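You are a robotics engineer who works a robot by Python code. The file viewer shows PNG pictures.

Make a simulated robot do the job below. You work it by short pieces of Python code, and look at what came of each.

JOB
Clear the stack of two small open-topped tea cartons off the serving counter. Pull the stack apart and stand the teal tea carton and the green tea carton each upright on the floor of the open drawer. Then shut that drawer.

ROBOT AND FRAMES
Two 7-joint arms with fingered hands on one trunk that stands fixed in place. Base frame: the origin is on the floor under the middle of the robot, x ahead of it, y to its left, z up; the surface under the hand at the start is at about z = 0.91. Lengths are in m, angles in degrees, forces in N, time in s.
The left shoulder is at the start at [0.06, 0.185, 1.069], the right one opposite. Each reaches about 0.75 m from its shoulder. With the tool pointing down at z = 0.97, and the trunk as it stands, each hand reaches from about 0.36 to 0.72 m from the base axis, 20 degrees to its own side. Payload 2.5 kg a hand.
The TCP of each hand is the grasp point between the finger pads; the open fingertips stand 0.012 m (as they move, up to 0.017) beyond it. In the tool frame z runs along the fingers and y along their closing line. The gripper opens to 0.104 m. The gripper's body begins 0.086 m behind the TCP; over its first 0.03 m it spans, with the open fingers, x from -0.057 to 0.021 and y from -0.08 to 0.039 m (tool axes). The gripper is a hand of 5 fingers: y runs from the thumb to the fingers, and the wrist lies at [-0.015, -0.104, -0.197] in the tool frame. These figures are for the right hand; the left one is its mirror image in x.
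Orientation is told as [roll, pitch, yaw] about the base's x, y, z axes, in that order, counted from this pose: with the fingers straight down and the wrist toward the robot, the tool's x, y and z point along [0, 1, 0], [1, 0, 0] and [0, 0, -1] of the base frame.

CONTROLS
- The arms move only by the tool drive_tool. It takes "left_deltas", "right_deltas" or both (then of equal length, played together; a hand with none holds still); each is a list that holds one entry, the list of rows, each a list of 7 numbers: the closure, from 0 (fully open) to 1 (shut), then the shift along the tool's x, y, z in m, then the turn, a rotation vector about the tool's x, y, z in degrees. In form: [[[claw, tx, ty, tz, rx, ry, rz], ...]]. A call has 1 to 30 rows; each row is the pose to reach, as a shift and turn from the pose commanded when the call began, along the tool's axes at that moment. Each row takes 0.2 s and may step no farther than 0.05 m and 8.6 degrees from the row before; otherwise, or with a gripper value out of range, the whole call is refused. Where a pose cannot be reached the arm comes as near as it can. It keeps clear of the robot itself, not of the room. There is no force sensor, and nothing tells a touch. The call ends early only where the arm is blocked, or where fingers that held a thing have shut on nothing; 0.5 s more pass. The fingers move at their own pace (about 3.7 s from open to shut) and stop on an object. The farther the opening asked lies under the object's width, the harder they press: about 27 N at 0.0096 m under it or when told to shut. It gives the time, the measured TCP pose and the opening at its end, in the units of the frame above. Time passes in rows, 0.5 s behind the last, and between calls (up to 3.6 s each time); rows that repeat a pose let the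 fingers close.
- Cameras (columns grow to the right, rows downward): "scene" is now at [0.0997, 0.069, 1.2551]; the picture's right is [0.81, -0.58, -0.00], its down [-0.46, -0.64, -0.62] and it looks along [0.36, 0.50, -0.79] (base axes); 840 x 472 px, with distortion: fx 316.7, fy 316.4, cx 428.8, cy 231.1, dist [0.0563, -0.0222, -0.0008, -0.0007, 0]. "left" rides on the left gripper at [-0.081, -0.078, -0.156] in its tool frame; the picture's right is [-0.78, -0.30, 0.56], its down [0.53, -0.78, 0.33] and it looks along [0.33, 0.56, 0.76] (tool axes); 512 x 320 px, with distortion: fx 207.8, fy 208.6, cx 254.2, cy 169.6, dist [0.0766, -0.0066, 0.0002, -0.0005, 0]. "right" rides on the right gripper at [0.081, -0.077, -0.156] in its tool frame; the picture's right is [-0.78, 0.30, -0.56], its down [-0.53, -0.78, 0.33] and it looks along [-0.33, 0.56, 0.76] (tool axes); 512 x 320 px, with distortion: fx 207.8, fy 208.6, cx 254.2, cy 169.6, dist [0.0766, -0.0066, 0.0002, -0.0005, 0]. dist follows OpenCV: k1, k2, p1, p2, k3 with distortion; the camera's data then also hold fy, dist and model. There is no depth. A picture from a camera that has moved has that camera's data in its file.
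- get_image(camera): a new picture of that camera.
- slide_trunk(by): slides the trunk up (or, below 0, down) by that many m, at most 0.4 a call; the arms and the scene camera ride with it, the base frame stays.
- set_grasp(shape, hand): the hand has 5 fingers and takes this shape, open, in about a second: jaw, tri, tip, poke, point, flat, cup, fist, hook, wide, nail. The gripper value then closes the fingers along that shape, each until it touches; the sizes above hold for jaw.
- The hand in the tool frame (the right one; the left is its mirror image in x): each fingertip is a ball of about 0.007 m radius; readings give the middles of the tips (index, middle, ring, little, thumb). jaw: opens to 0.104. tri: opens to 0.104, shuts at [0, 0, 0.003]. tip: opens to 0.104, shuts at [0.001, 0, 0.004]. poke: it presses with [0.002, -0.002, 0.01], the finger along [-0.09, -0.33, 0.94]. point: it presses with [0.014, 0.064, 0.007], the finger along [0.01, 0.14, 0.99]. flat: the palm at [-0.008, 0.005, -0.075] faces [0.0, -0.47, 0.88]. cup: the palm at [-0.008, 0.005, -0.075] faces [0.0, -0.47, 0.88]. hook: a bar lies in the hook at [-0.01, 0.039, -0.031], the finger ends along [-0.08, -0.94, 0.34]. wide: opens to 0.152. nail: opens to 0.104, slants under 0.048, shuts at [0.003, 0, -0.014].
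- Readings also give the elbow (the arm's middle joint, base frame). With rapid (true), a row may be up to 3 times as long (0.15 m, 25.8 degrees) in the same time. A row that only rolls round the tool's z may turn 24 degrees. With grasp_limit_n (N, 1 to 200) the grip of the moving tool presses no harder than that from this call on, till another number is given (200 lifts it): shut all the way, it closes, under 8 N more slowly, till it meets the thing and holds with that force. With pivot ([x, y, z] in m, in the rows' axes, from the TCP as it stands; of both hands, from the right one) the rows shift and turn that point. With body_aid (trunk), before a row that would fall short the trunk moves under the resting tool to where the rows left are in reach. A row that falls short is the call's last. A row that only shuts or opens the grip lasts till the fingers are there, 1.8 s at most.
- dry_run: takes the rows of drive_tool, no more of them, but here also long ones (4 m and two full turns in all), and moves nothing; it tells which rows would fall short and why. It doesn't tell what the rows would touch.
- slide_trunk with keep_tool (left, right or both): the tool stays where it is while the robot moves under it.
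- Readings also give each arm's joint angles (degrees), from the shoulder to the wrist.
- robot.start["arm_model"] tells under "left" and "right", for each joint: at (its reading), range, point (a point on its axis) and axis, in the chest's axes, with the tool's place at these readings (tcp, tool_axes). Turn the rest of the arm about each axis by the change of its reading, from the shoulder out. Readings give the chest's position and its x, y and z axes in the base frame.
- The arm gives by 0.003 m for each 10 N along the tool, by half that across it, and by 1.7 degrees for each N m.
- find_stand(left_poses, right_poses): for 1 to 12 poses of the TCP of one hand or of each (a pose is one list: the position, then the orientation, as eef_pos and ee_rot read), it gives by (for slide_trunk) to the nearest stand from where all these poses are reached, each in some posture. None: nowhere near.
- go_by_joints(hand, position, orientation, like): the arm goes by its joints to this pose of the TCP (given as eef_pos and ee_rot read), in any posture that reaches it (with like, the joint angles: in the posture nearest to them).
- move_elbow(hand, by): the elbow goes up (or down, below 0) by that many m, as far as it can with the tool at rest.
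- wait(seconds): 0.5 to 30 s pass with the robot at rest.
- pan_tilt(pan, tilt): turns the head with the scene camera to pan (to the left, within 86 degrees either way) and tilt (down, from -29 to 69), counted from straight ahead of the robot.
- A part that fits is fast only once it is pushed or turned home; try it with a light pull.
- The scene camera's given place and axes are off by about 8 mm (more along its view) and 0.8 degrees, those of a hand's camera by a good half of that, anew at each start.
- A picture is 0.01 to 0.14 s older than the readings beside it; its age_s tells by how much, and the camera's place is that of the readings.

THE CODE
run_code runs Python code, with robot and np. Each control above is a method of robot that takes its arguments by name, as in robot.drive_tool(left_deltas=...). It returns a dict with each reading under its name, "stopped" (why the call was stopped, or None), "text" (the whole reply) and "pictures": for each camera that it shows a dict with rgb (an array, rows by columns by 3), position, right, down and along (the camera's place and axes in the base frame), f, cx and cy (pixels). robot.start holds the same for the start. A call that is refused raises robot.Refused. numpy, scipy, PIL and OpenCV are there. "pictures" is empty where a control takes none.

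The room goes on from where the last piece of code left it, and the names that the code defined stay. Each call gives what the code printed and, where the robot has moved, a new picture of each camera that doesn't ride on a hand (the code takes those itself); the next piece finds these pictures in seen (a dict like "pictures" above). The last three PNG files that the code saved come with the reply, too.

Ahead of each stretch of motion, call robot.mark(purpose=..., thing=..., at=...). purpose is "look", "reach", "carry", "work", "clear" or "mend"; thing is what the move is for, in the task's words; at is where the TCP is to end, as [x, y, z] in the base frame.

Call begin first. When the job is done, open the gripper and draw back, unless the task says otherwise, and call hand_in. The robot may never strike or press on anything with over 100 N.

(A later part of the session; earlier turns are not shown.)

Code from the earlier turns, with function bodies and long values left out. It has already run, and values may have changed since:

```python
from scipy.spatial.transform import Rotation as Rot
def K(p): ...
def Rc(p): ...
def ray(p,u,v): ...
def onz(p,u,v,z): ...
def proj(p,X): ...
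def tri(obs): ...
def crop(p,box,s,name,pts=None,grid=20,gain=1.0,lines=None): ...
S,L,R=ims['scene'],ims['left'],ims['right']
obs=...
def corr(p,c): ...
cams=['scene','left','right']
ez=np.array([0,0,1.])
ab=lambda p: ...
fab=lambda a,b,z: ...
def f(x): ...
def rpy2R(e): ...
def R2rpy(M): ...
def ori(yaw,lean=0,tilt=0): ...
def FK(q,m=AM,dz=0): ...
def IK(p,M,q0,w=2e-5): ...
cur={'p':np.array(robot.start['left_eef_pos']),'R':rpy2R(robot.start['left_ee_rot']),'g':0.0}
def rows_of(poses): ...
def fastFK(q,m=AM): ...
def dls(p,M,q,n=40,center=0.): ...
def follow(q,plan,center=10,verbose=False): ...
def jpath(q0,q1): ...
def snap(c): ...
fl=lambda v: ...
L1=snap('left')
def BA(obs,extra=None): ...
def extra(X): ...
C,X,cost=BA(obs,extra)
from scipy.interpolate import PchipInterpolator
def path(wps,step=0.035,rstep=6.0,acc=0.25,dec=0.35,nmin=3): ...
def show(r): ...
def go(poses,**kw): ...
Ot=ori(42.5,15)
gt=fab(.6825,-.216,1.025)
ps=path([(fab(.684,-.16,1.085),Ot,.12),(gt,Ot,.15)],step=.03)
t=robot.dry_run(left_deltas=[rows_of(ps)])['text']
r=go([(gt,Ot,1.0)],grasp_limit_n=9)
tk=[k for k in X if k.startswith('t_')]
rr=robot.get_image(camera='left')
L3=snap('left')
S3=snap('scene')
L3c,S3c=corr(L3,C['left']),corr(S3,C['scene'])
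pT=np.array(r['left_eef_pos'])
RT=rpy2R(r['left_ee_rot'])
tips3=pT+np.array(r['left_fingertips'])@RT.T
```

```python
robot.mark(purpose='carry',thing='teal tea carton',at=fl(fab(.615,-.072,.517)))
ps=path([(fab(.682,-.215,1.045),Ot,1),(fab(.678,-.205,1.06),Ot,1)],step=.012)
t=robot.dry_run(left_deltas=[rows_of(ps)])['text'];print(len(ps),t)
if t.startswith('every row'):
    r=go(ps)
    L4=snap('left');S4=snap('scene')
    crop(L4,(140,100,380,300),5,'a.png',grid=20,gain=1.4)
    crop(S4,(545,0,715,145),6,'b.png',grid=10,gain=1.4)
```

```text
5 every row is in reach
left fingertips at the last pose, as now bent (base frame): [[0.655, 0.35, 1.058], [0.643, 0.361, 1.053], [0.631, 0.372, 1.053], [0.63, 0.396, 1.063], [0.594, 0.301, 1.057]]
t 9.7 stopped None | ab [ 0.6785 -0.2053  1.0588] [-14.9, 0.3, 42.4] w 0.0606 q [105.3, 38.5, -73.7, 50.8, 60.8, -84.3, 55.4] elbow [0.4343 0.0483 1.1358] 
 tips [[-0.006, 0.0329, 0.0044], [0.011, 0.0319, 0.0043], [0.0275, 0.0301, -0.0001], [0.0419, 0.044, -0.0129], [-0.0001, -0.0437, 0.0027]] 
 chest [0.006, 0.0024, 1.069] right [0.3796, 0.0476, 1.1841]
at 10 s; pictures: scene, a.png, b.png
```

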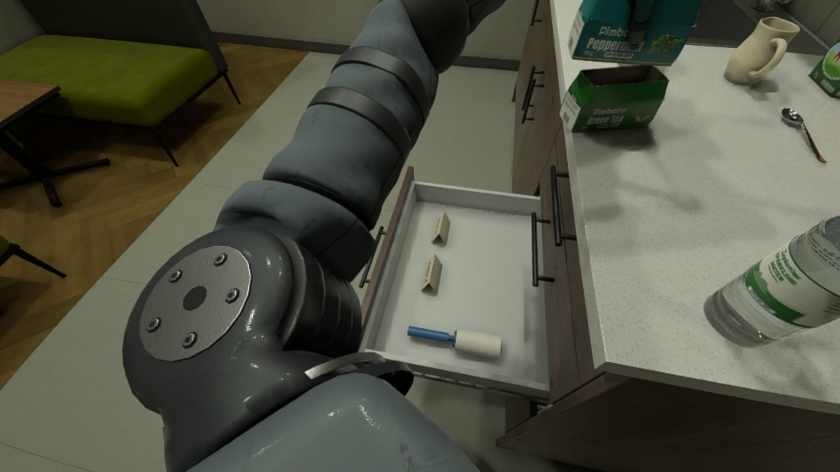

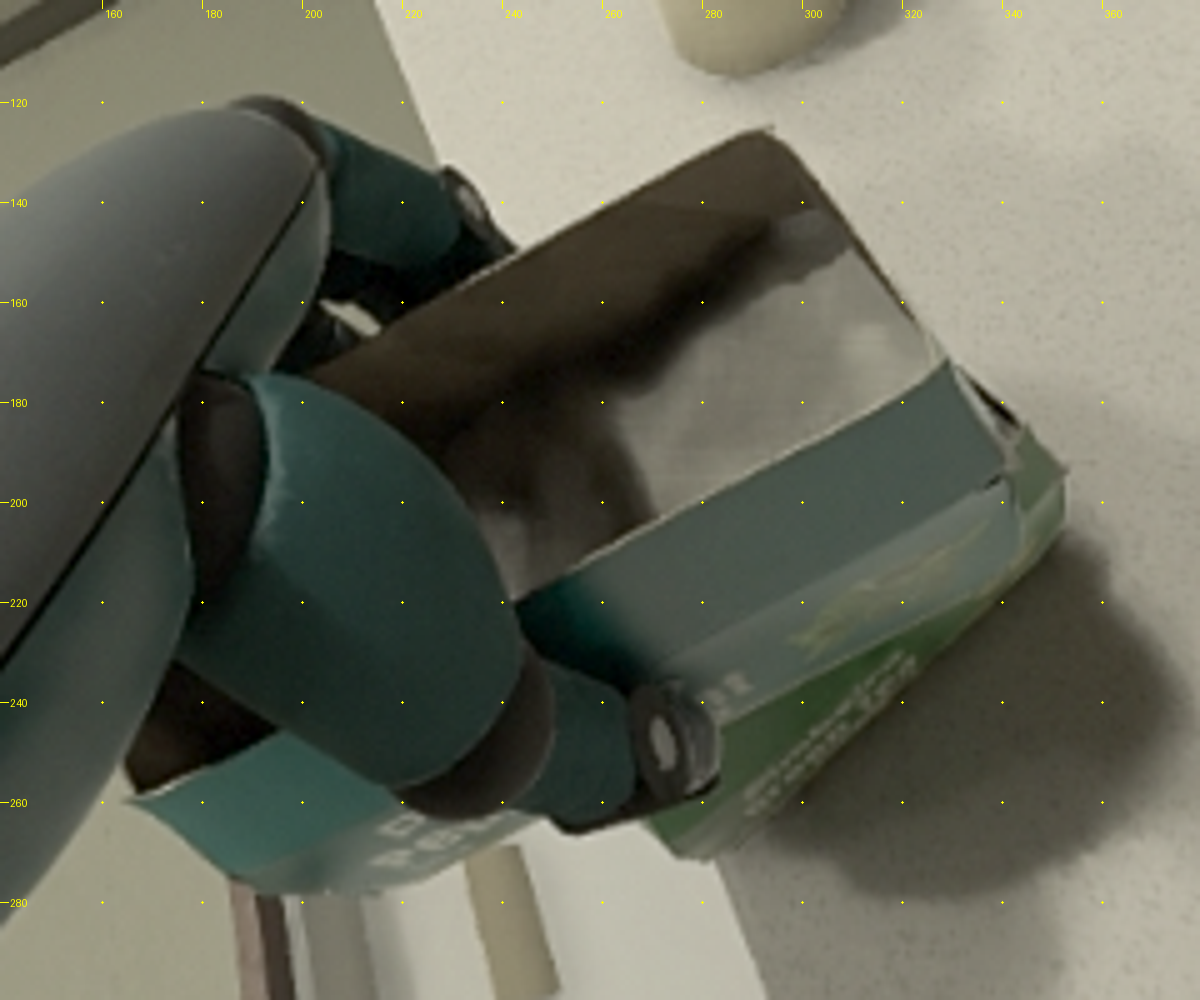

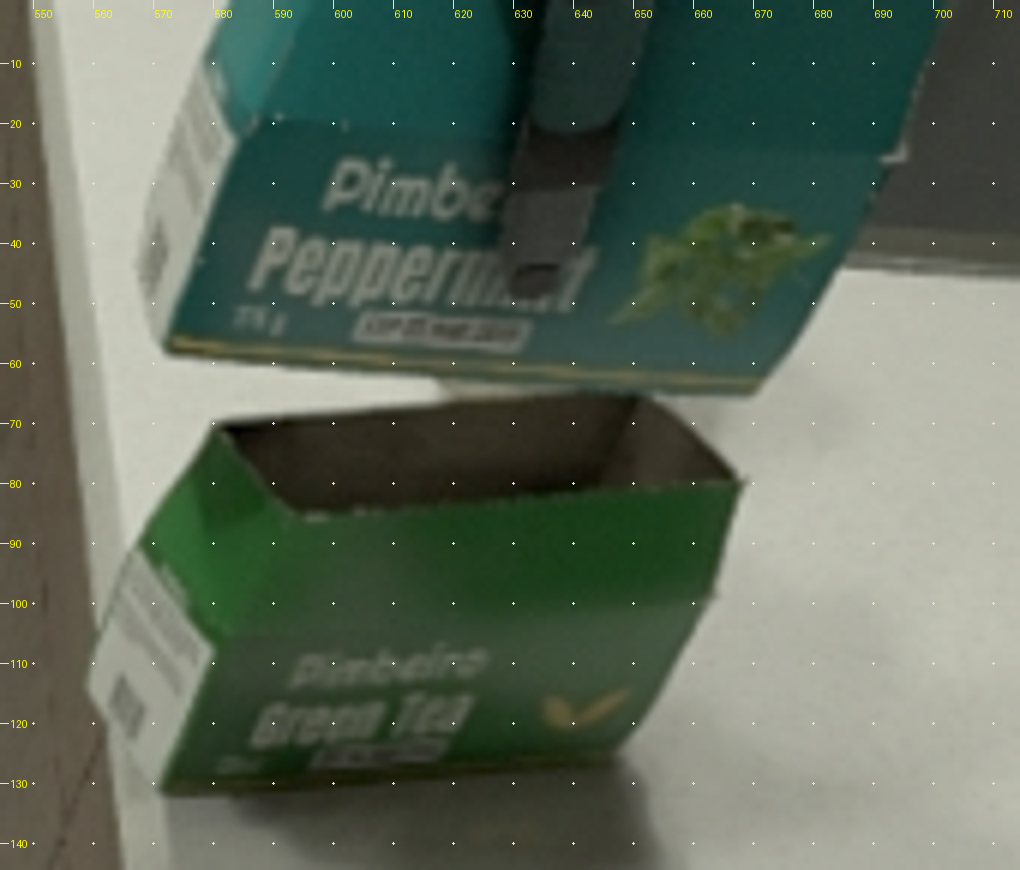

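```python
Od=ori(40.3,16.5)
ps=path([(fab(.655,-.09,1.052),Ot,1),(fab(.63,-.048,.95),Od,1),(fab(.62,-.05,.72),Od,1),(fab(.62,-.072,.575),Od,1)],step=.04,acc=.2,dec=.3)
for p in ps:print(ab(p[0]))
t=robot.dry_run(left_deltas=[rows_of(ps+[(fab(.62,-.075,.51),Od,1)])])['text'];print(len(ps),t)
if t.startswith('every row'):
    robot.mark(purpose='carry',thing='teal tea carton',at=fl(fab(.62,-.075,.517)))
    r=go(ps)
    L5=snap('left');S5=snap('scene');R5=snap('right')
    crop(L5,(0,0,512,320),3,'a.png',grid=20,gain=1.2)
    crop(S5,(380,160,580,380),6,'b.png',grid=10,gain=1.4)
    crop(R5,(0,60,160,280),6,'c.png',grid=10,gain=1.4)
```

```text
[ 0.6768 -0.1963  1.06  ]
[ 0.674  -0.1781  1.0597]
[ 0.6694 -0.1503  1.0587]
[ 0.6621 -0.1141  1.0559]
[ 0.6505 -0.0797  1.045 ]
[ 0.6407 -0.0614  1.0125]
[ 0.6333 -0.0508  0.9759]
[ 0.629  -0.048   0.9375]
[ 0.6262 -0.0481  0.8987]
[ 0.6239 -0.0483  0.86  ]
[ 0.6221 -0.0486  0.8212]
[ 0.6208 -0.0491  0.7823]
[ 0.6201 -0.0496  0.7435]
[ 0.62   -0.0506  0.7047]
[ 0.62   -0.0544  0.6672]
[ 0.62   -0.0596  0.6359]
[ 0.62   -0.0645  0.6111]
[ 0.62   -0.0683  0.5927]
[ 0.62   -0.0708  0.5807]
[ 0.62  -0.072  0.575]
20 every row is in reach
left fingertips at the last pose, as now bent (base frame): [[0.522, 0.4, 0.508], [0.511, 0.412, 0.503], [0.499, 0.423, 0.502], [0.498, 0.446, 0.511], [0.46, 0.355, 0.507]]
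t 14.9 stopped None | ab [ 0.6218 -0.0712  0.5752] [-16.4, 0.3, 40.3] w 0.0608 q [45.8, 53.5, -91.7, 61.9, 17.0, -21.7, 115.4] elbow [0.4083 0.1469 0.9435] 
 tips [[-0.0054, 0.0338, 0.0038], [0.0094, 0.0317, 0.0038], [0.0274, 0.0311, -0.0003], [0.0422, 0.0433, -0.0128], [-0.001, -0.0444, 0.0031]] 
 chest [0.0052, 0.0028, 1.0685] right [0.3797, 0.0475, 1.184]
at 15 s; pictures: scene, a.png, b.png, c.png
```

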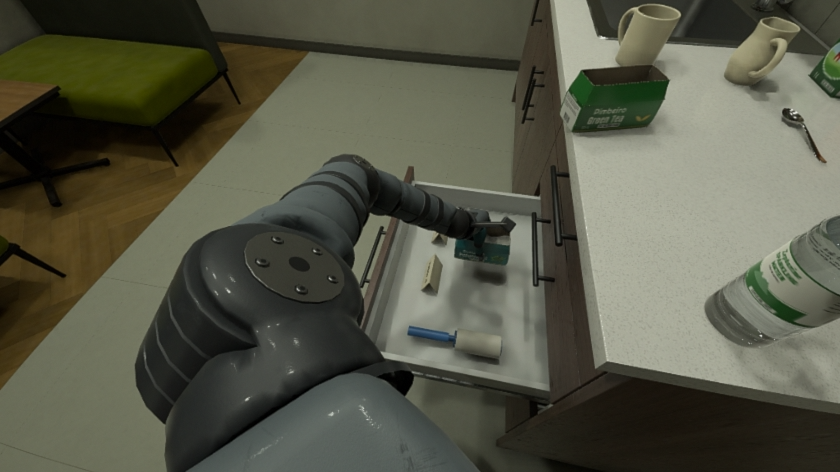

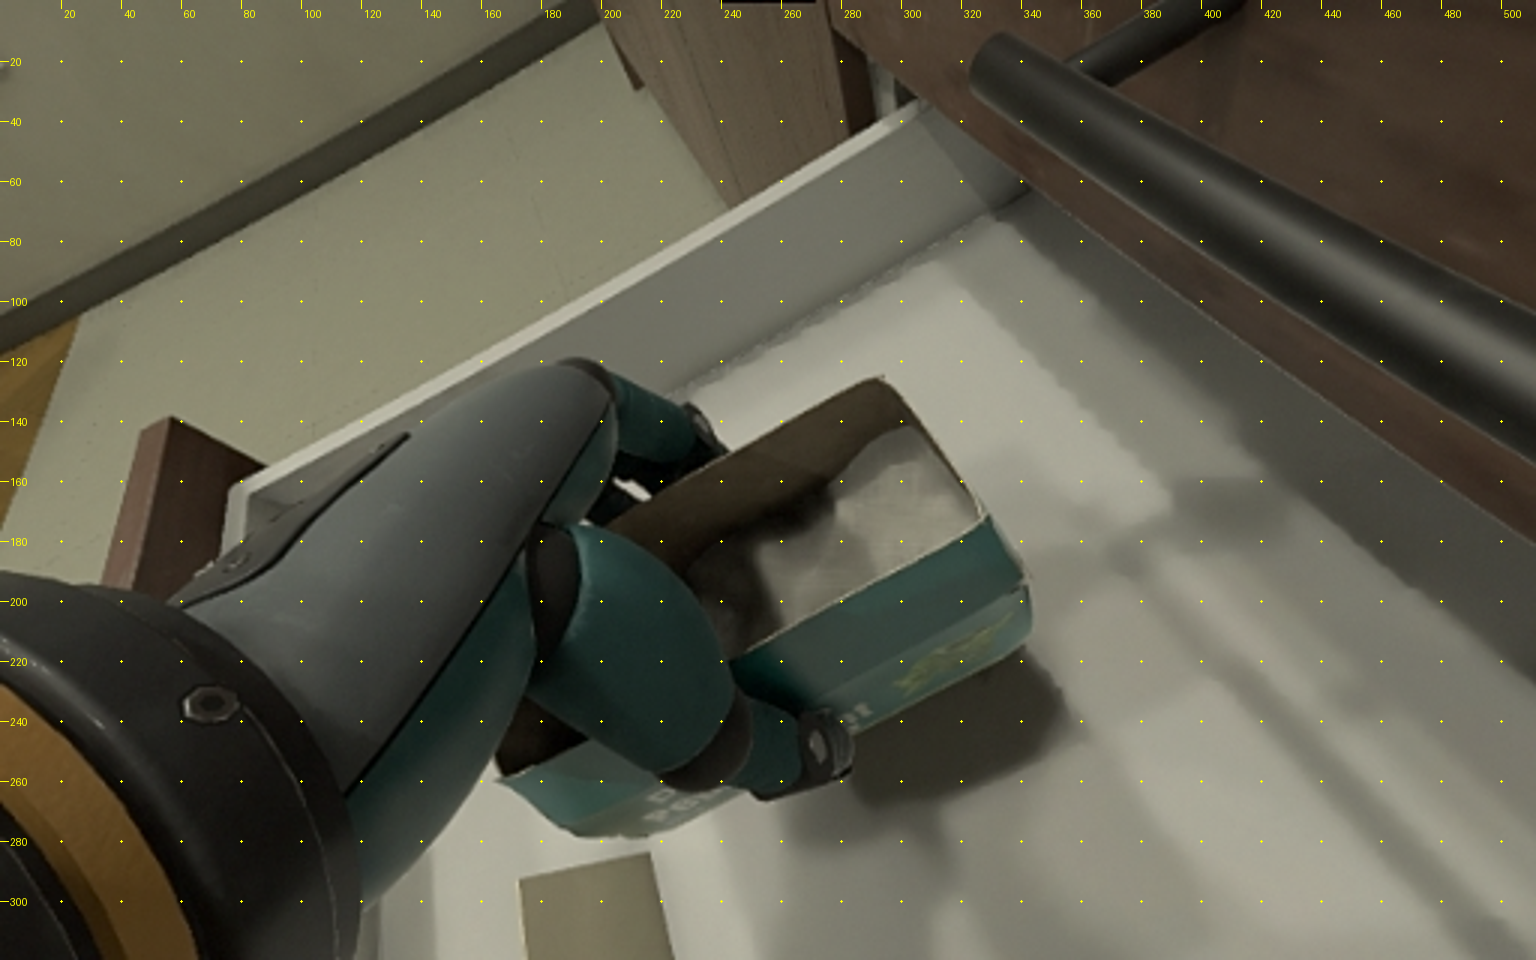

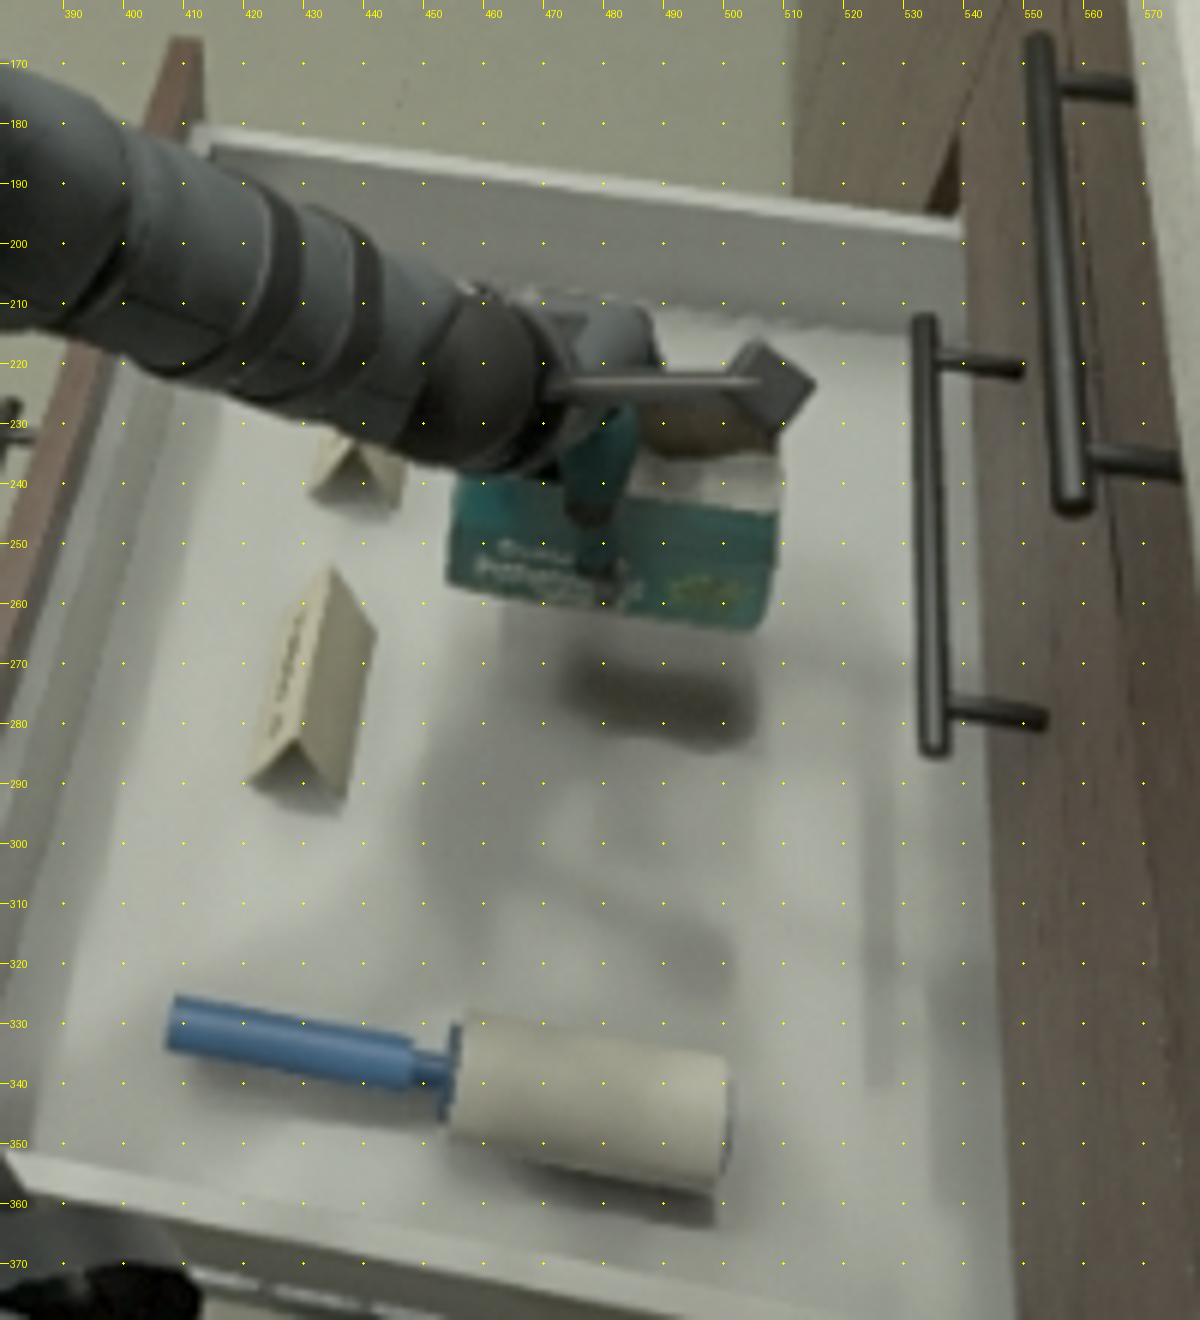

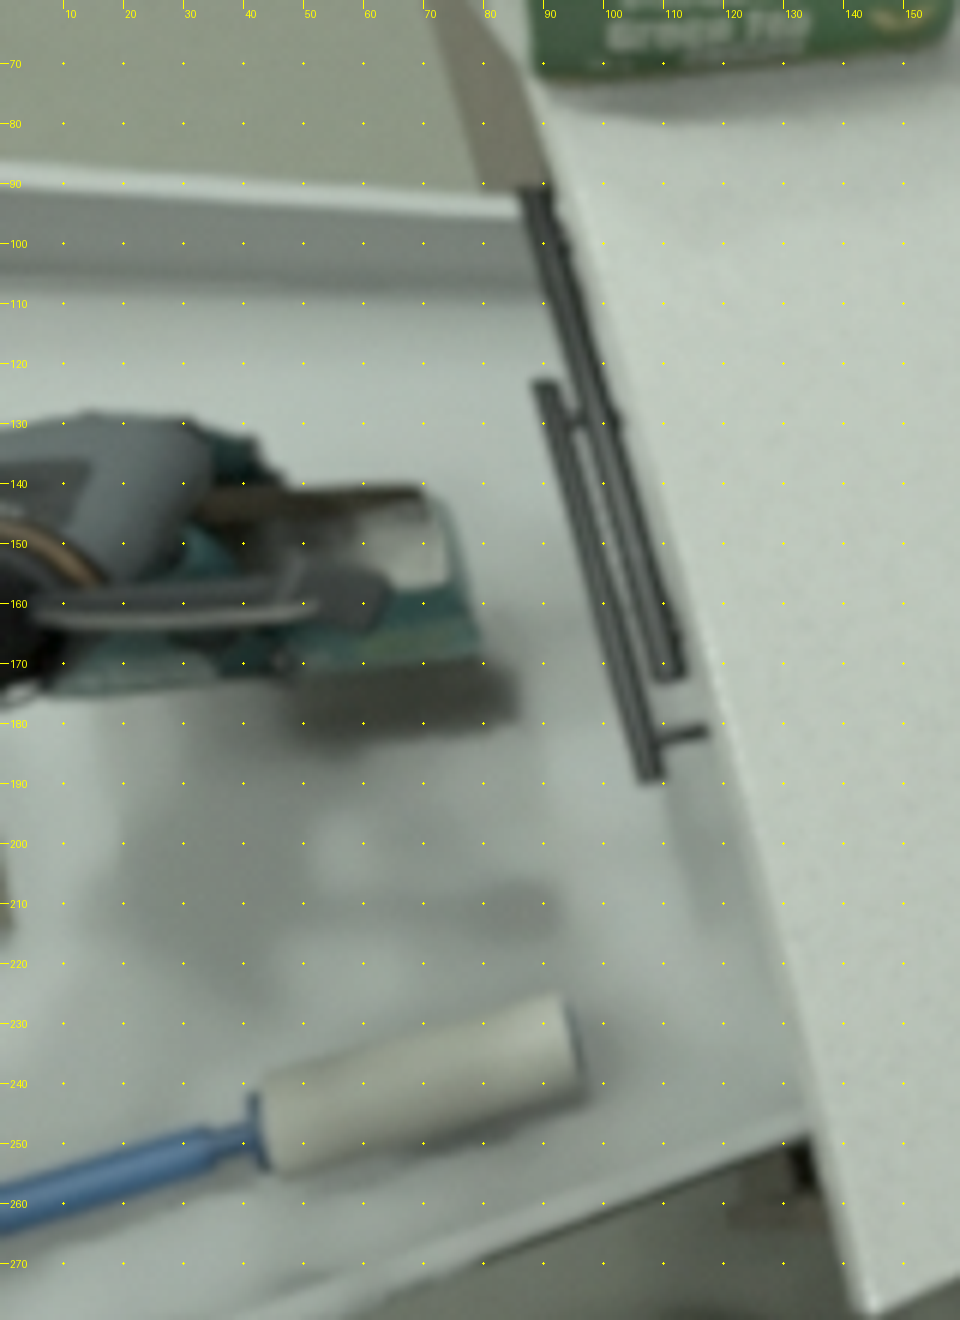

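```python
obs['c2fr']=[(S,442.3,264.5),(L,310.5,214.5),(L1,304.5,304),(L5,216.3,283.5)]
obs['c2rf'].append((L5,172.3,292.7))
obs['dr_ff_top'].append((L5,81.3,164))
obs['front_top_far_in']=[(S,413.3,166),(L5,56.7,138.3)]
obs['front_top_far_out']=[(S,408.3,166),(L5,46.5,143)]
obs['c1fr']=[(S,450,222),(L,277.5,203.3),(L1,283.3,252.3)]
C,X,cost=BA(obs,extra);print(cost)
for c in cams: print(c,C[c][:3],np.degrees(C[c][3:]))
for k in X:
    if not k.startswith('t_'): print(k,ab(X[k]),[np.round(proj(corr(p,C[p['cam']]),X[k])[0]-[u,v],1).tolist() for p,u,v in obs[k]])
L5c=corr(L5,C['left'])
lines=[proj(L5c,[fab(aa,b,zz) for b in np.linspace(-.25,.15,20)]) for aa,zz in [(ab(X['dr_ff_top'])[0],X['dr_ff_top'][2]),(ab(X['dr_ff_top'])[0],X['c2fr'][2])]]
crop(L5,(0,0,400,320),4,'a.png',grid=20,gain=1.2,pts=proj(L5c,[X[k] for k in ['c2fr','c2rf','h2f','dr_ff_top']]),lines=lines)
S5c,R5c=corr(S5,C['scene']),corr(R5,C['right'])
x,e=tri([(S5c,505,264.7),(L5c,343,211.5),(R5c,79.5,168.5)]);print('carton b nr',ab(x),e)
x,e=tri([(S5c,509,244.7),(L5c,329,171),(R5c,74,157)]);print('carton t nr',ab(x),e)
```

```text
33.3205034373961
scene [-0.0038  0.0027  0.0139] [0.4198 0.4069 0.6012]
left [-0.0017  0.0068 -0.0021] [ 0.009  -0.0413  0.3785]
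right [-0.0023  0.0034 -0.0004] [ 0.2483 -0.1371 -0.0555]
g_b_nl [ 0.6404 -0.1737  0.9071] [[-0.1, 0.1], [0.0, 0.3], [0.3, -0.2], [-0.5, 0.1]]
g_b_nr [ 0.6779 -0.3025  0.9064] [[-0.3, -0.1], [0.4, -0.9], [-0.2, -0.1]]
g_m_nl [ 0.6409 -0.1728  0.9522] [[0.4, -0.2], [-0.4, -0.2], [0.1, 0.7], [-0.1, 0.0]]
g_m_fl [ 0.6903 -0.1562  0.9519] [[0.6, -0.3], [0.7, 0.3], [-0.3, -0.1]]
g_m_nr [ 0.6838 -0.3053  0.9528] [[-0.4, 0.5], [0.6, -0.4]]
counter corner [ 0.2516 -0.1754  0.9065] [[0.1, -0.0], [0.1, -0.5], [-0.7, 0.0]]
counter corner b [ 0.2516 -0.1751  0.8801] [[-0.1, 0.2], [-0.2, -0.4]]
h1f [ 0.6731 -0.1758  0.8036] [[0.1, 0.0], [0.1, 0.0], [-0.2, -0.1], [0.1, -0.1]]
h1n [ 0.4729 -0.1761  0.8038] [[0.1, 0.0], [-0.4, 0.4], [0.2, 0.0]]
h2f [ 0.6733 -0.1757  0.6578] [[0.2, -0.3], [0.3, 0.3], [-0.0, -0.2], [0.2, 0.3]]
h2n [ 0.4731 -0.176   0.6581] [[0.2, 0.2], [-0.3, 0.5], [0.2, 0.1]]
h3n [0.4735 0.2242 0.5119] [[-0.2, -0.1], [0.1, -0.2]]
h3pn [0.4916 0.2237 0.5119] [[-0.3, 0.3], [-0.3, -0.4]]
h3pf [0.6532 0.2254 0.5118] [[-0.2, 0.1], [-0.6, -0.4], [0.2, 0.3]]
c1rf [0.7545 0.0531 0.5294] [[0.2, -0.1], [0.1, 0.3]]
c1rn [0.6652 0.0523 0.5296] [[0.4, 0.4], [-0.7, 0.4]]
c1nl [0.6712 0.0761 0.4736] [[0.0, 0.1], [-0.1, 0.0]]
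c1nr [0.6697 0.0318 0.4736] [[-0.1, -0.0], [0.1, 0.0], [0.1, -0.1]]
c2rf [0.5978 0.0535 0.5293] [[-0.1, -0.4], [-0.1, 0.1], [0.4, -0.1], [0.0, 0.1]]
c2rn [0.5053 0.0516 0.5294] [[0.1, -0.0], [-0.0, 0.2]]
c2nl [0.509  0.0752 0.4735] [[-0.0, -0.1], [0.1, -0.0]]
c2nr [0.5082 0.0317 0.4735] [[-0.1, -0.1], [0.0, -0.1], [0.0, 0.0]]
roll_h [0.3867 0.0795 0.507 ] [[0.2, -0.1], [0.0, 0.2]]
roll_e [ 0.388  -0.1334  0.5106] [[-0.2, -0.2], [0.1, 0.1], [0.3, 0.1]]
dr_ff_top [0.8243 0.1542 0.5562] [[0.7, 0.0], [-0.5, 0.4], [-0.0, 0.2]]
front2_low_near [ 0.2735 -0.2132  0.595 ] [[0.2, -0.1], [0.1, 0.3]]
h3f [0.673  0.2252 0.512 ] [[-0.0, 0.2], [-0.1, -0.1]]
c2fr [0.5978 0.0314 0.474 ] [[-0.0, 0.5], [0.1, -0.3], [0.1, -0.0], [-0.2, -0.1]]
front_top_far_in [0.8718 0.1704 0.5817] [[-0.1, 0.2], [-0.0, -0.1]]
front_top_far_out [0.8691 0.1848 0.5835] [[0.1, -0.2], [0.0, 0.1]]
c1fr [0.759  0.0327 0.4738] [[-0.2, -0.2], [0.5, 0.0], [0.0, -0.1]]
carton b nr [ 0.5861 -0.1331  0.5424] [array([0.5, 0.1]), array([-0.6,  2.6]), array([ 0.1, -0.6])]
carton t nr [ 0.592  -0.1261  0.6221] [array([-0.1, -0. ]), array([1.7, 1.8]), array([-0.2, -0.5])]
at 15 s; pictures: a.png
```

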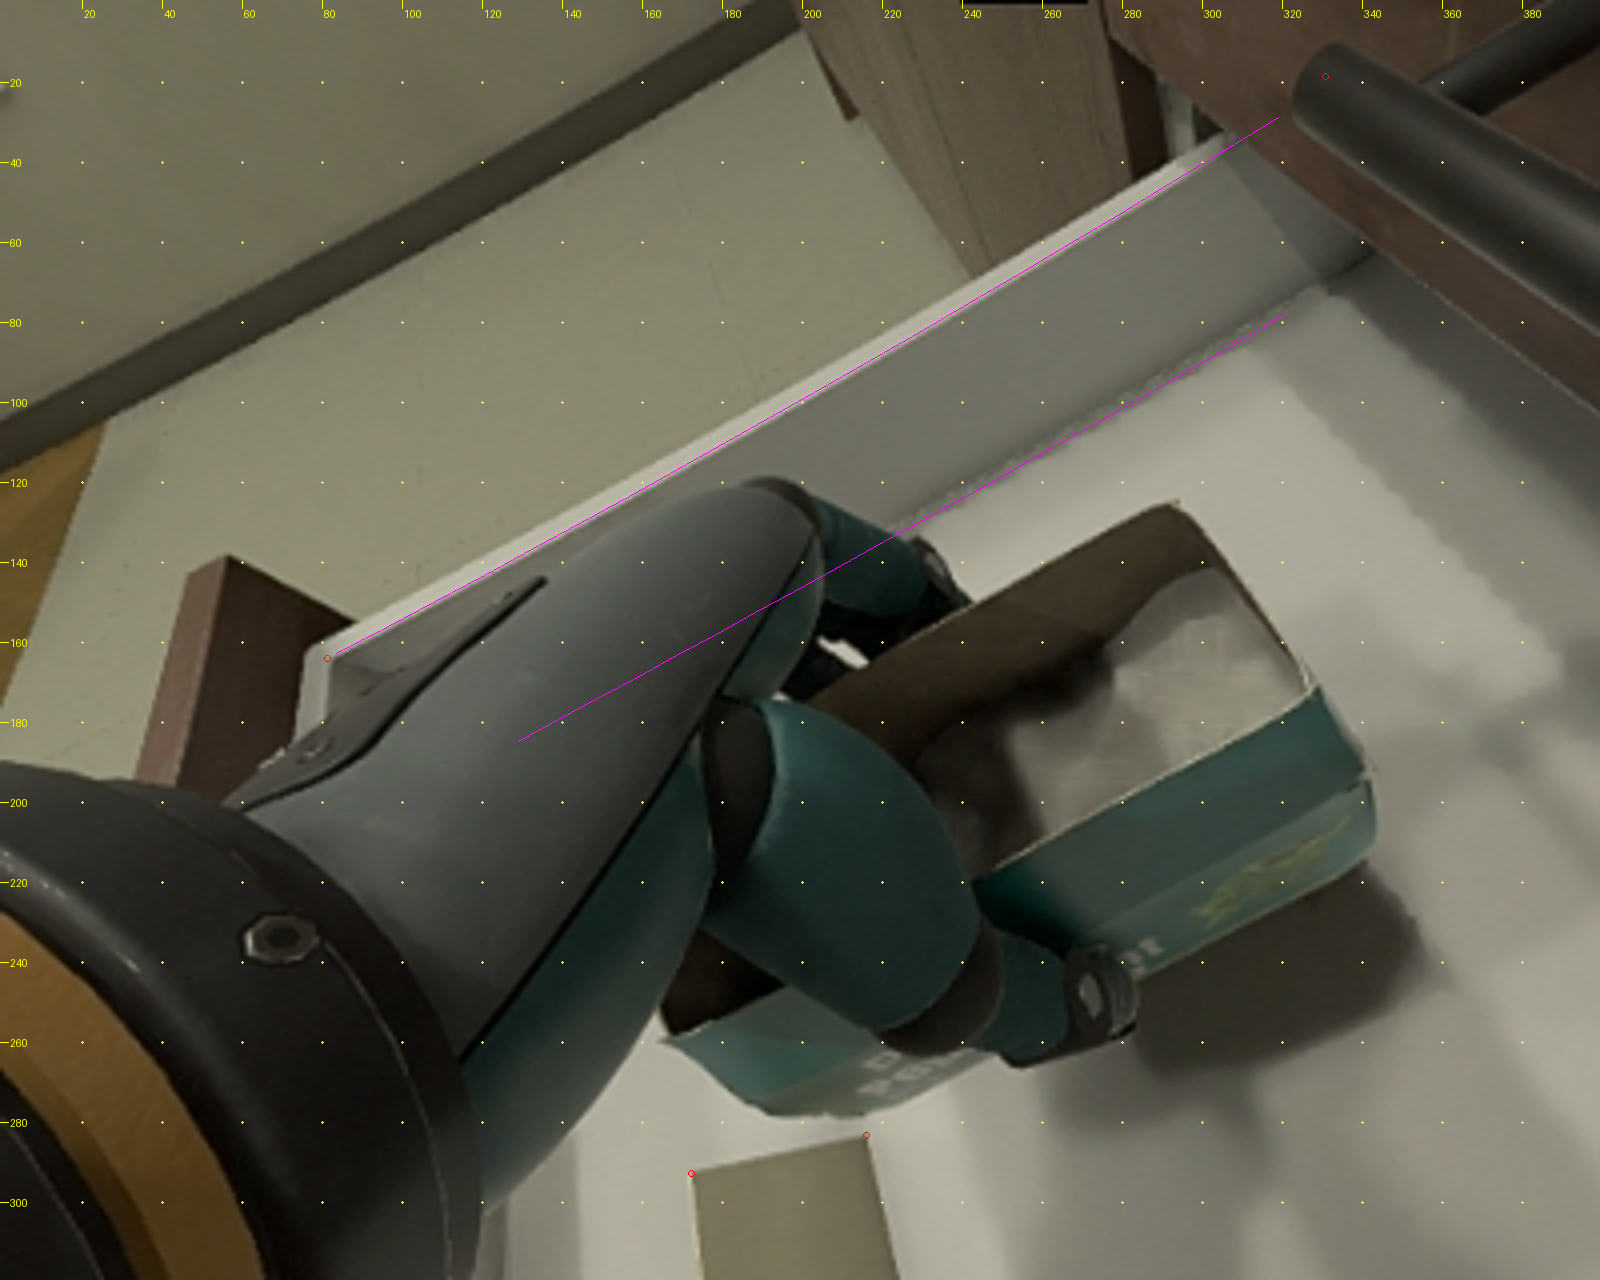

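```python
pt=fab(.62,-.075,.512)
robot.mark(purpose='carry',thing='teal tea carton',at=fl(pt))
ps=path([(pt,Od,1)],step=.018,acc=.2,dec=.7);print([round(p[0][2],4) for p in ps])
r=go(ps)
L6=snap('left');S6=snap('scene');R6=snap('right')
crop(L6,(140,100,400,320),5,'a.png',grid=20,gain=1.4)
crop(S6,(410,210,550,320),8,'b.png',grid=10,gain=1.4)
```

```text
[np.float64(0.5658), np.float64(0.548), np.float64(0.5326), np.float64(0.5215), np.float64(0.5146), np.float64(0.512)]
t 16.6 stopped None | ab [ 0.6208 -0.0754  0.5113] [-16.5, 0.0, 40.5] w 0.0606 q [38.2, 37.1, -85.4, 33.5, 10.0, -9.2, 117.4] elbow [0.3773 0.0947 0.8898] 
 tips [[-0.0054, 0.0338, 0.0038], [0.0111, 0.0318, 0.0037], [0.0274, 0.0311, -0.0003], [0.0419, 0.0458, -0.0139], [-0.0006, -0.0436, 0.0029]] 
 chest [0.0027, 0.0014, 1.0689] right [0.3794, 0.0474, 1.1841]
at 17 s; pictures: scene, a.png, b.png
```

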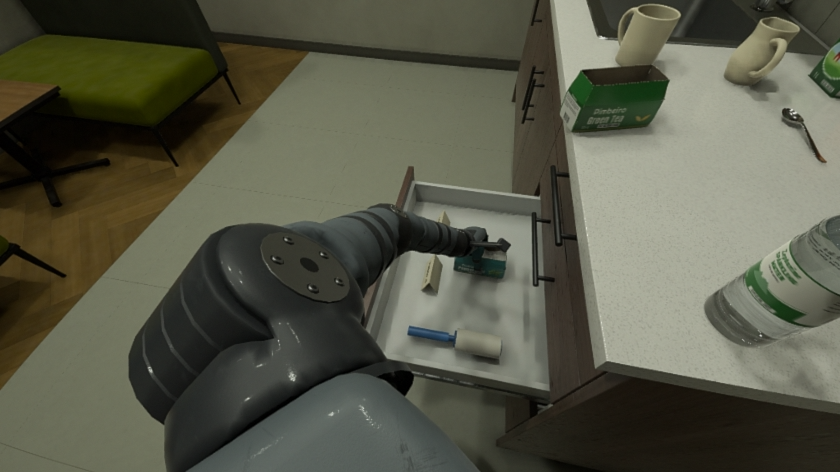

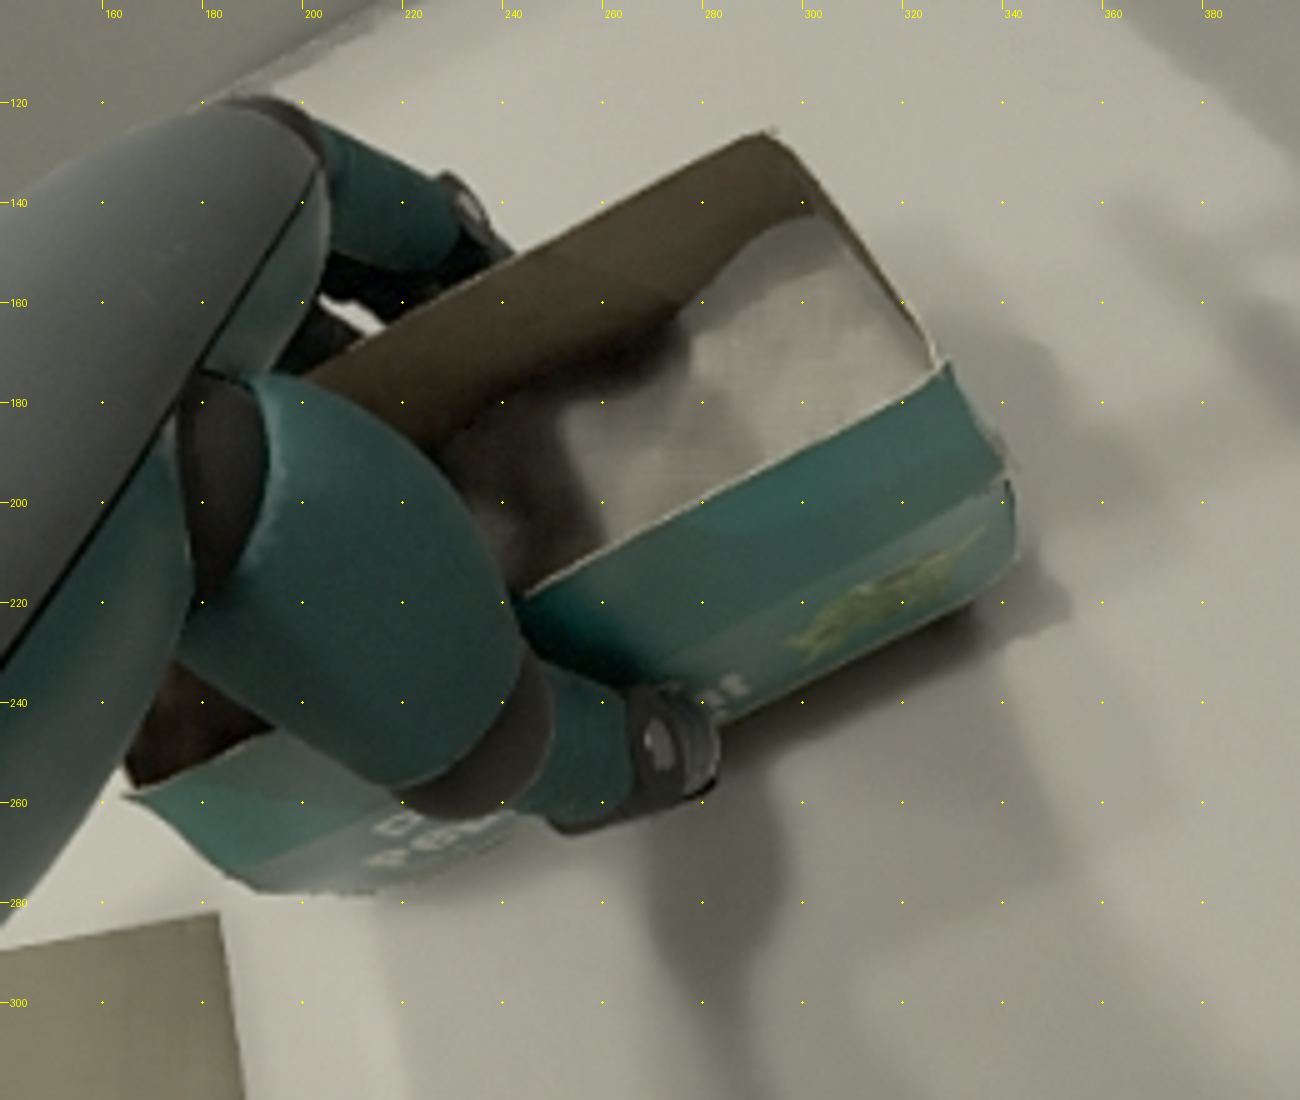

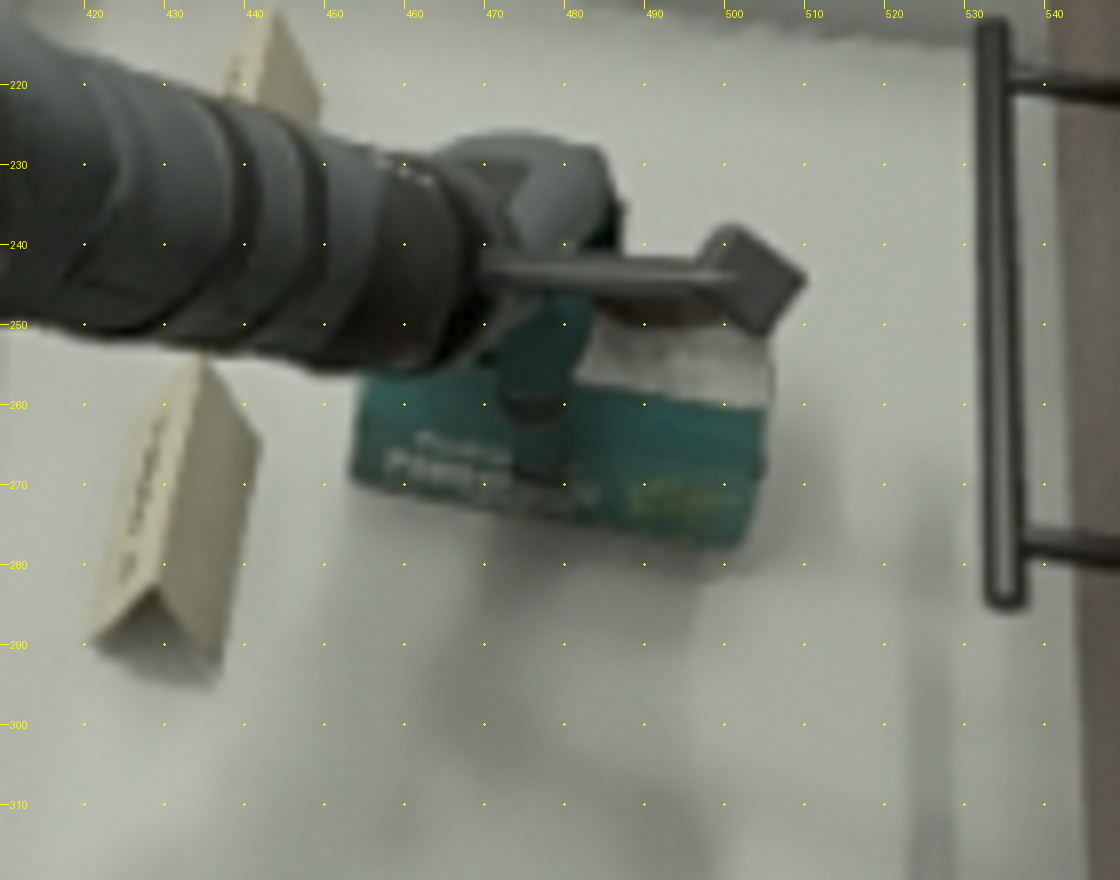

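```python
crop(S6,(550,50,685,145),9,'a.png',grid=10,gain=1.5)
crop(R6,(50,0,180,90),9,'b.png',grid=10,gain=1.5)
```

```text
at 17 s; pictures: a.png, b.png
```

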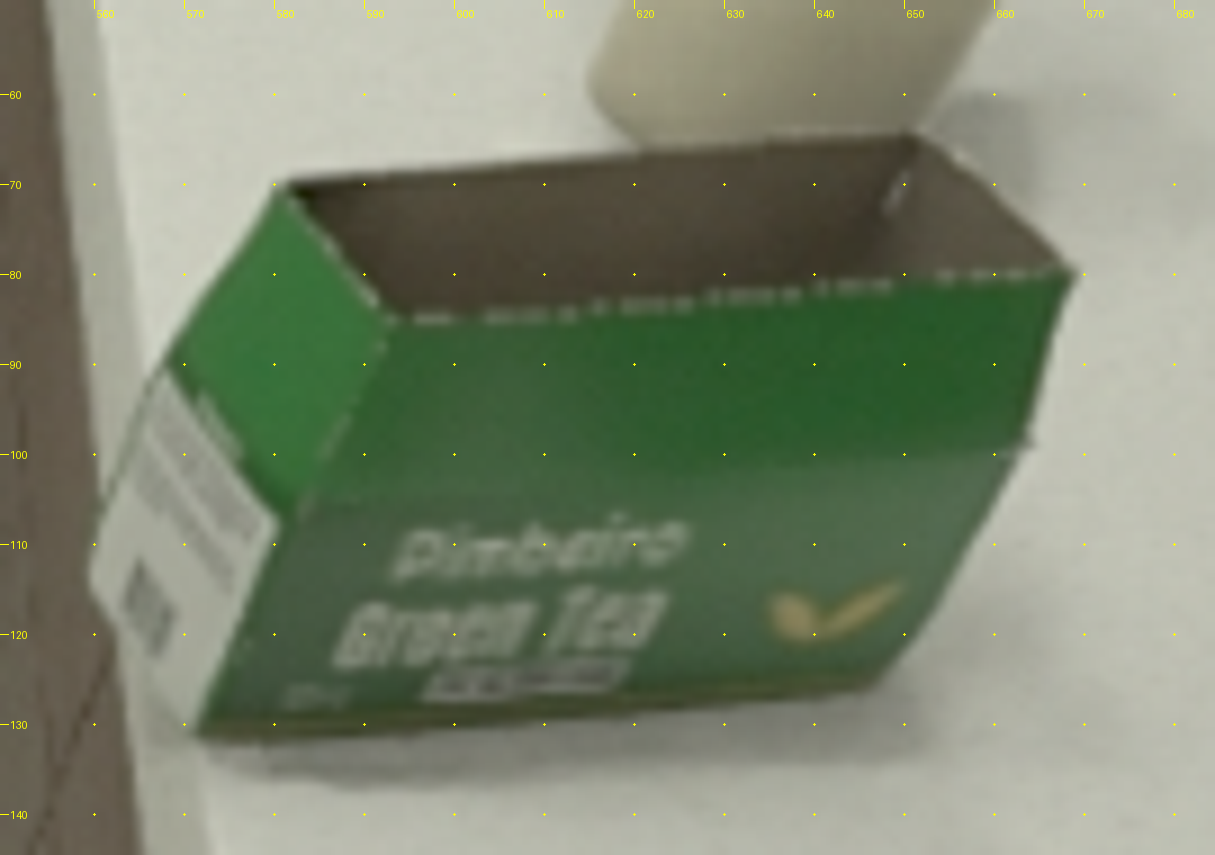

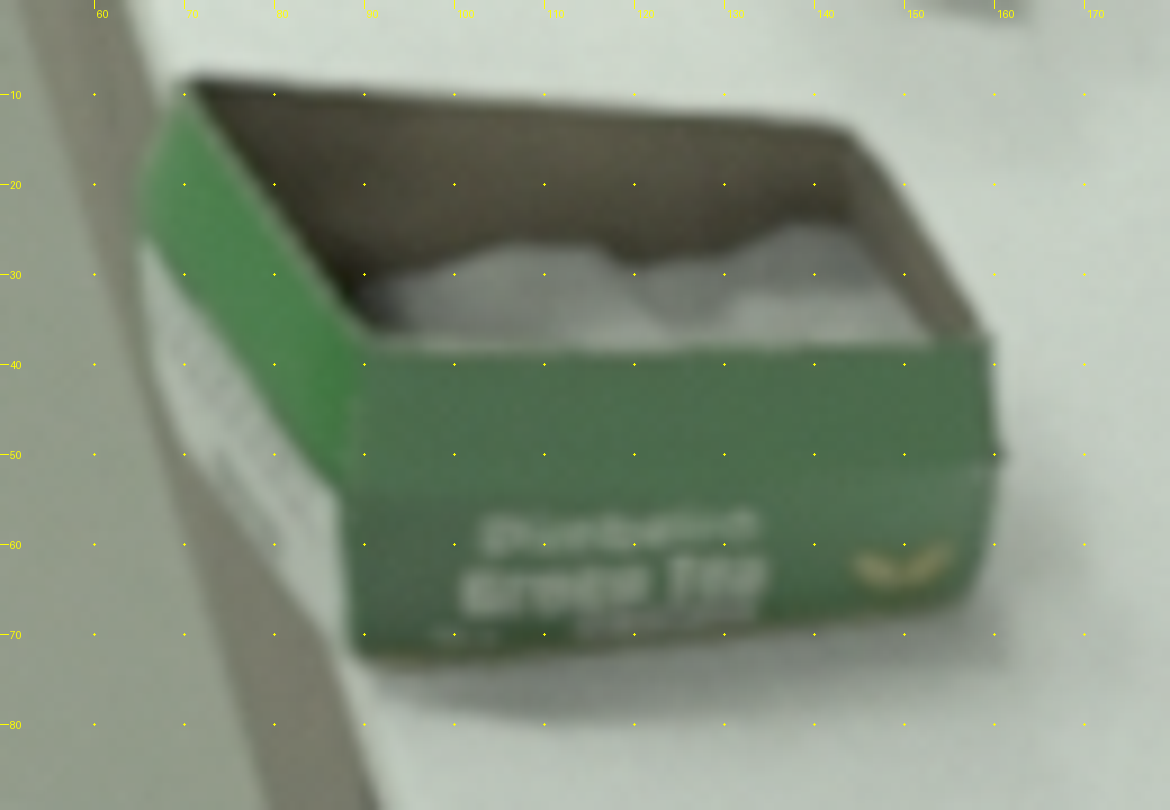

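```python
S6c,R6c=corr(S6,C['scene']),corr(R6,C['right'])
G={}
for k,s_,r_ in [('nl',(593,85.3),(90,37.5)),('nr',(669,79.7),(159.5,37.3)),('fl',(580.5,69.8),(70,8)),('fr',(652,64.3),(143.5,13))]:
    x,e=tri([(S6c,*s_),(R6c,*r_)]);G[k]=x;print(k,ab(x),e)
gc=sum(G.values())/4;d=(G['nl']+G['fl']-G['nr']-G['fr']);gyaw=np.degrees(np.arctan2(d[1],d[0]))-90
print(ab(gc),gyaw,np.linalg.norm(G['nl']-G['fl']),np.linalg.norm(G['nl']-G['nr']))
Og=ori(gyaw-4.5,16)
gy=np.array([np.cos(np.radians(gyaw)),np.sin(np.radians(gyaw)),0]);gx=np.cross(ez,gy)
gg=gc+.004*gy-.002*gx;gg[2]=.946;print(ab(gg))
up=path([(fab(.62,-.07,.58),Od,.15),(fab(.62,-.06,.75),Od,.15),(fab(.64,-.07,.95),ori(gyaw-8,16),.12),(gg+.10*gx+.07*ez,Og,.12)],step=.045,acc=.25,dec=.25)
for p in up:print(ab(p[0]),np.round(R2rpy(p[1]),1))
print(robot.dry_run(left_deltas=[rows_of(up+[(gg,Og,.15),(gg+.025*ez,Og,.15)])])['text'])
```

```text
nl [ 0.6454 -0.179   0.986 ] [array([0.1, 0. ]), array([-0.1, -0.1])]
nr [ 0.6808 -0.2945  0.9856] [array([-0.1, -0.1]), array([0.1, 0.1])]
fl [ 0.6952 -0.1656  0.9848] [array([0., 0.]), array([-0.1, -0. ])]
fr [ 0.7298 -0.2797  0.9856] [array([-0.6, -0.2]), array([0.5, 0.4])]
[ 0.6878 -0.2297  0.9855] 61.742544076128354 0.05153549370112115 0.12077885459756532
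[ 0.6922 -0.2305  0.946 ]
[ 0.62   -0.0743  0.5207] [-16.5   0.   40.3]
[ 0.62   -0.0728  0.5401] [-16.5   0.   40.3]
[ 0.62   -0.0707  0.57  ] [-16.5   0.   40.3]
[ 0.62   -0.0678  0.6101] [-16.5   0.   40.3]
[ 0.62   -0.0645  0.6526] [-16.5   0.   40.3]
[ 0.62   -0.0617  0.6952] [-16.5   0.   40.3]
[ 0.62   -0.0601  0.7378] [-16.5   0.   40.3]
[ 0.6206 -0.0602  0.7804] [-16.5   0.   40.9]
[ 0.6232 -0.0612  0.8229] [-16.4   0.   43.3]
[ 0.6274 -0.0629  0.8653] [-16.2   0.   46.8]
[ 0.633  -0.0657  0.9075] [-16.1   0.   50.5]
[ 0.6399 -0.0699  0.9493] [-16.    0.   53.7]
[ 0.6487 -0.0897  0.9823] [-16.   -0.   55.5]
[ 0.656  -0.1123  1.0006] [-16.   -0.   56.5]
[ 0.6608 -0.1278  1.0113] [-16.  -0.  57.]
[ 0.6631 -0.1348  1.016 ] [-16.    0.   57.2]
every row is in reach
left fingertips at the last pose, as now bent (base frame): [[0.676, 0.349, 0.968], [0.663, 0.356, 0.964], [0.649, 0.364, 0.963], [0.641, 0.387, 0.973], [0.63, 0.287, 0.968]]
at 17 s; pictures: scene
```

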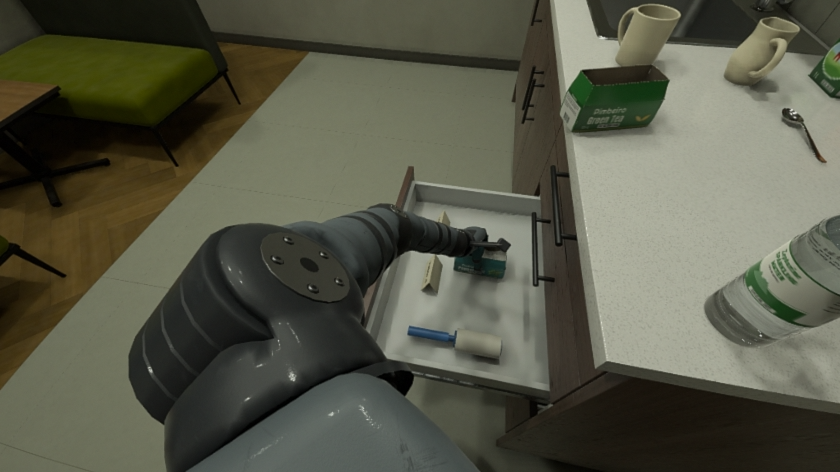

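```python
robot.mark(purpose='clear',thing='teal tea carton',at=fl(pt))
r=go([(pt,Od,.08)])
L7=snap('left');crop(L7,(140,100,400,320),4,'b.png',grid=20,gain=1.4)
assert r['left_gripper_width']>.088 and not r['stopped']
ps=path([(fab(.62,-.07,.58),Od,.08),(fab(.622,-.06,.75),ori(44,16.3),.08),(gg+.165*gx-.015*ez,ori(gyaw-6,16),.08),(gg+.10*gx+.055*ez,Og,.08),(gg+.035*gx+.04*ez,Og,.08),(gg,Og,.15)],step=.043,acc=.2,dec=.45)
for p in ps:print(ab(p[0]))
t=robot.dry_run(left_deltas=[rows_of(ps)])['text'];print(len(ps),t)
if t.startswith('every row'):
    robot.mark(purpose='reach',thing='green tea carton',at=fl(gg))
    r=go(ps)
    L8=snap('left');crop(L8,(0,0,512,320),3,'a.png',grid=20,gain=1.2,pts=proj(corr(L8,C['left']),list(G.values())))
```

```text
t 18.3 stopped None | ab [ 0.6206 -0.0753  0.511 ] [-16.4, 0.0, 40.2] w 0.0938 q [38.1, 37.0, -85.4, 33.3, 10.0, -9.0, 117.4] elbow [0.3773 0.0947 0.8898] 
 tips [[-0.0059, 0.0552, 0.0041], [0.0111, 0.0554, 0.0045], [0.028, 0.0552, -0.0003], [0.043, 0.0565, -0.0195], [0.0002, -0.0619, 0.0013]] 
 chest [0.0028, 0.0014, 1.0689] right [0.3795, 0.0475, 1.184]
[ 0.62   -0.0743  0.5214]
[ 0.62   -0.0728  0.5409]
[ 0.62   -0.0706  0.5707]
[ 0.6201 -0.0678  0.6104]
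[ 0.6204 -0.0645  0.6532]
[ 0.621  -0.0616  0.6961]
[ 0.6218 -0.0601  0.7389]
[ 0.6235 -0.0604  0.7818]
[ 0.6276 -0.062   0.8245]
[ 0.6333 -0.0649  0.867 ]
[ 0.6402 -0.0694  0.9091]
[ 0.6476 -0.0791  0.95  ]
[ 0.6542 -0.1021  0.9825]
[ 0.6621 -0.1314  1.0007]
[ 0.6711 -0.1612  0.9976]
[ 0.6787 -0.186   0.9905]
[ 0.6845 -0.2052  0.9807]
[ 0.6881 -0.217   0.9681]
[ 0.6904 -0.2243  0.9572]
[ 0.6916 -0.2286  0.9497]
[ 0.6922 -0.2305  0.946 ]
21 every row is in reach
left fingertips at the last pose, as now bent (base frame): [[0.689, 0.367, 0.944], [0.675, 0.376, 0.939], [0.661, 0.385, 0.938], [0.645, 0.397, 0.952], [0.621, 0.273, 0.945]]
t 23.0 stopped None | ab [ 0.6922 -0.2317  0.9452] [-15.8, 0.0, 57.2] w 0.0861 q [93.2, 35.7, -79.6, 53.2, 52.4, -77.4, 80.1] elbow [0.4355 0.0297 1.0877] 
 tips [[-0.0065, 0.0514, 0.0038], [0.0109, 0.0519, 0.0042], [0.0272, 0.0523, -0.0003], [0.0417, 0.0497, -0.016], [-0.0009, -0.0523, 0.0026]] 
 chest [0.0059, 0.0022, 1.0686] right [0.3795, 0.0474, 1.1841]
at 23 s; pictures: scene, b.png, a.png
```

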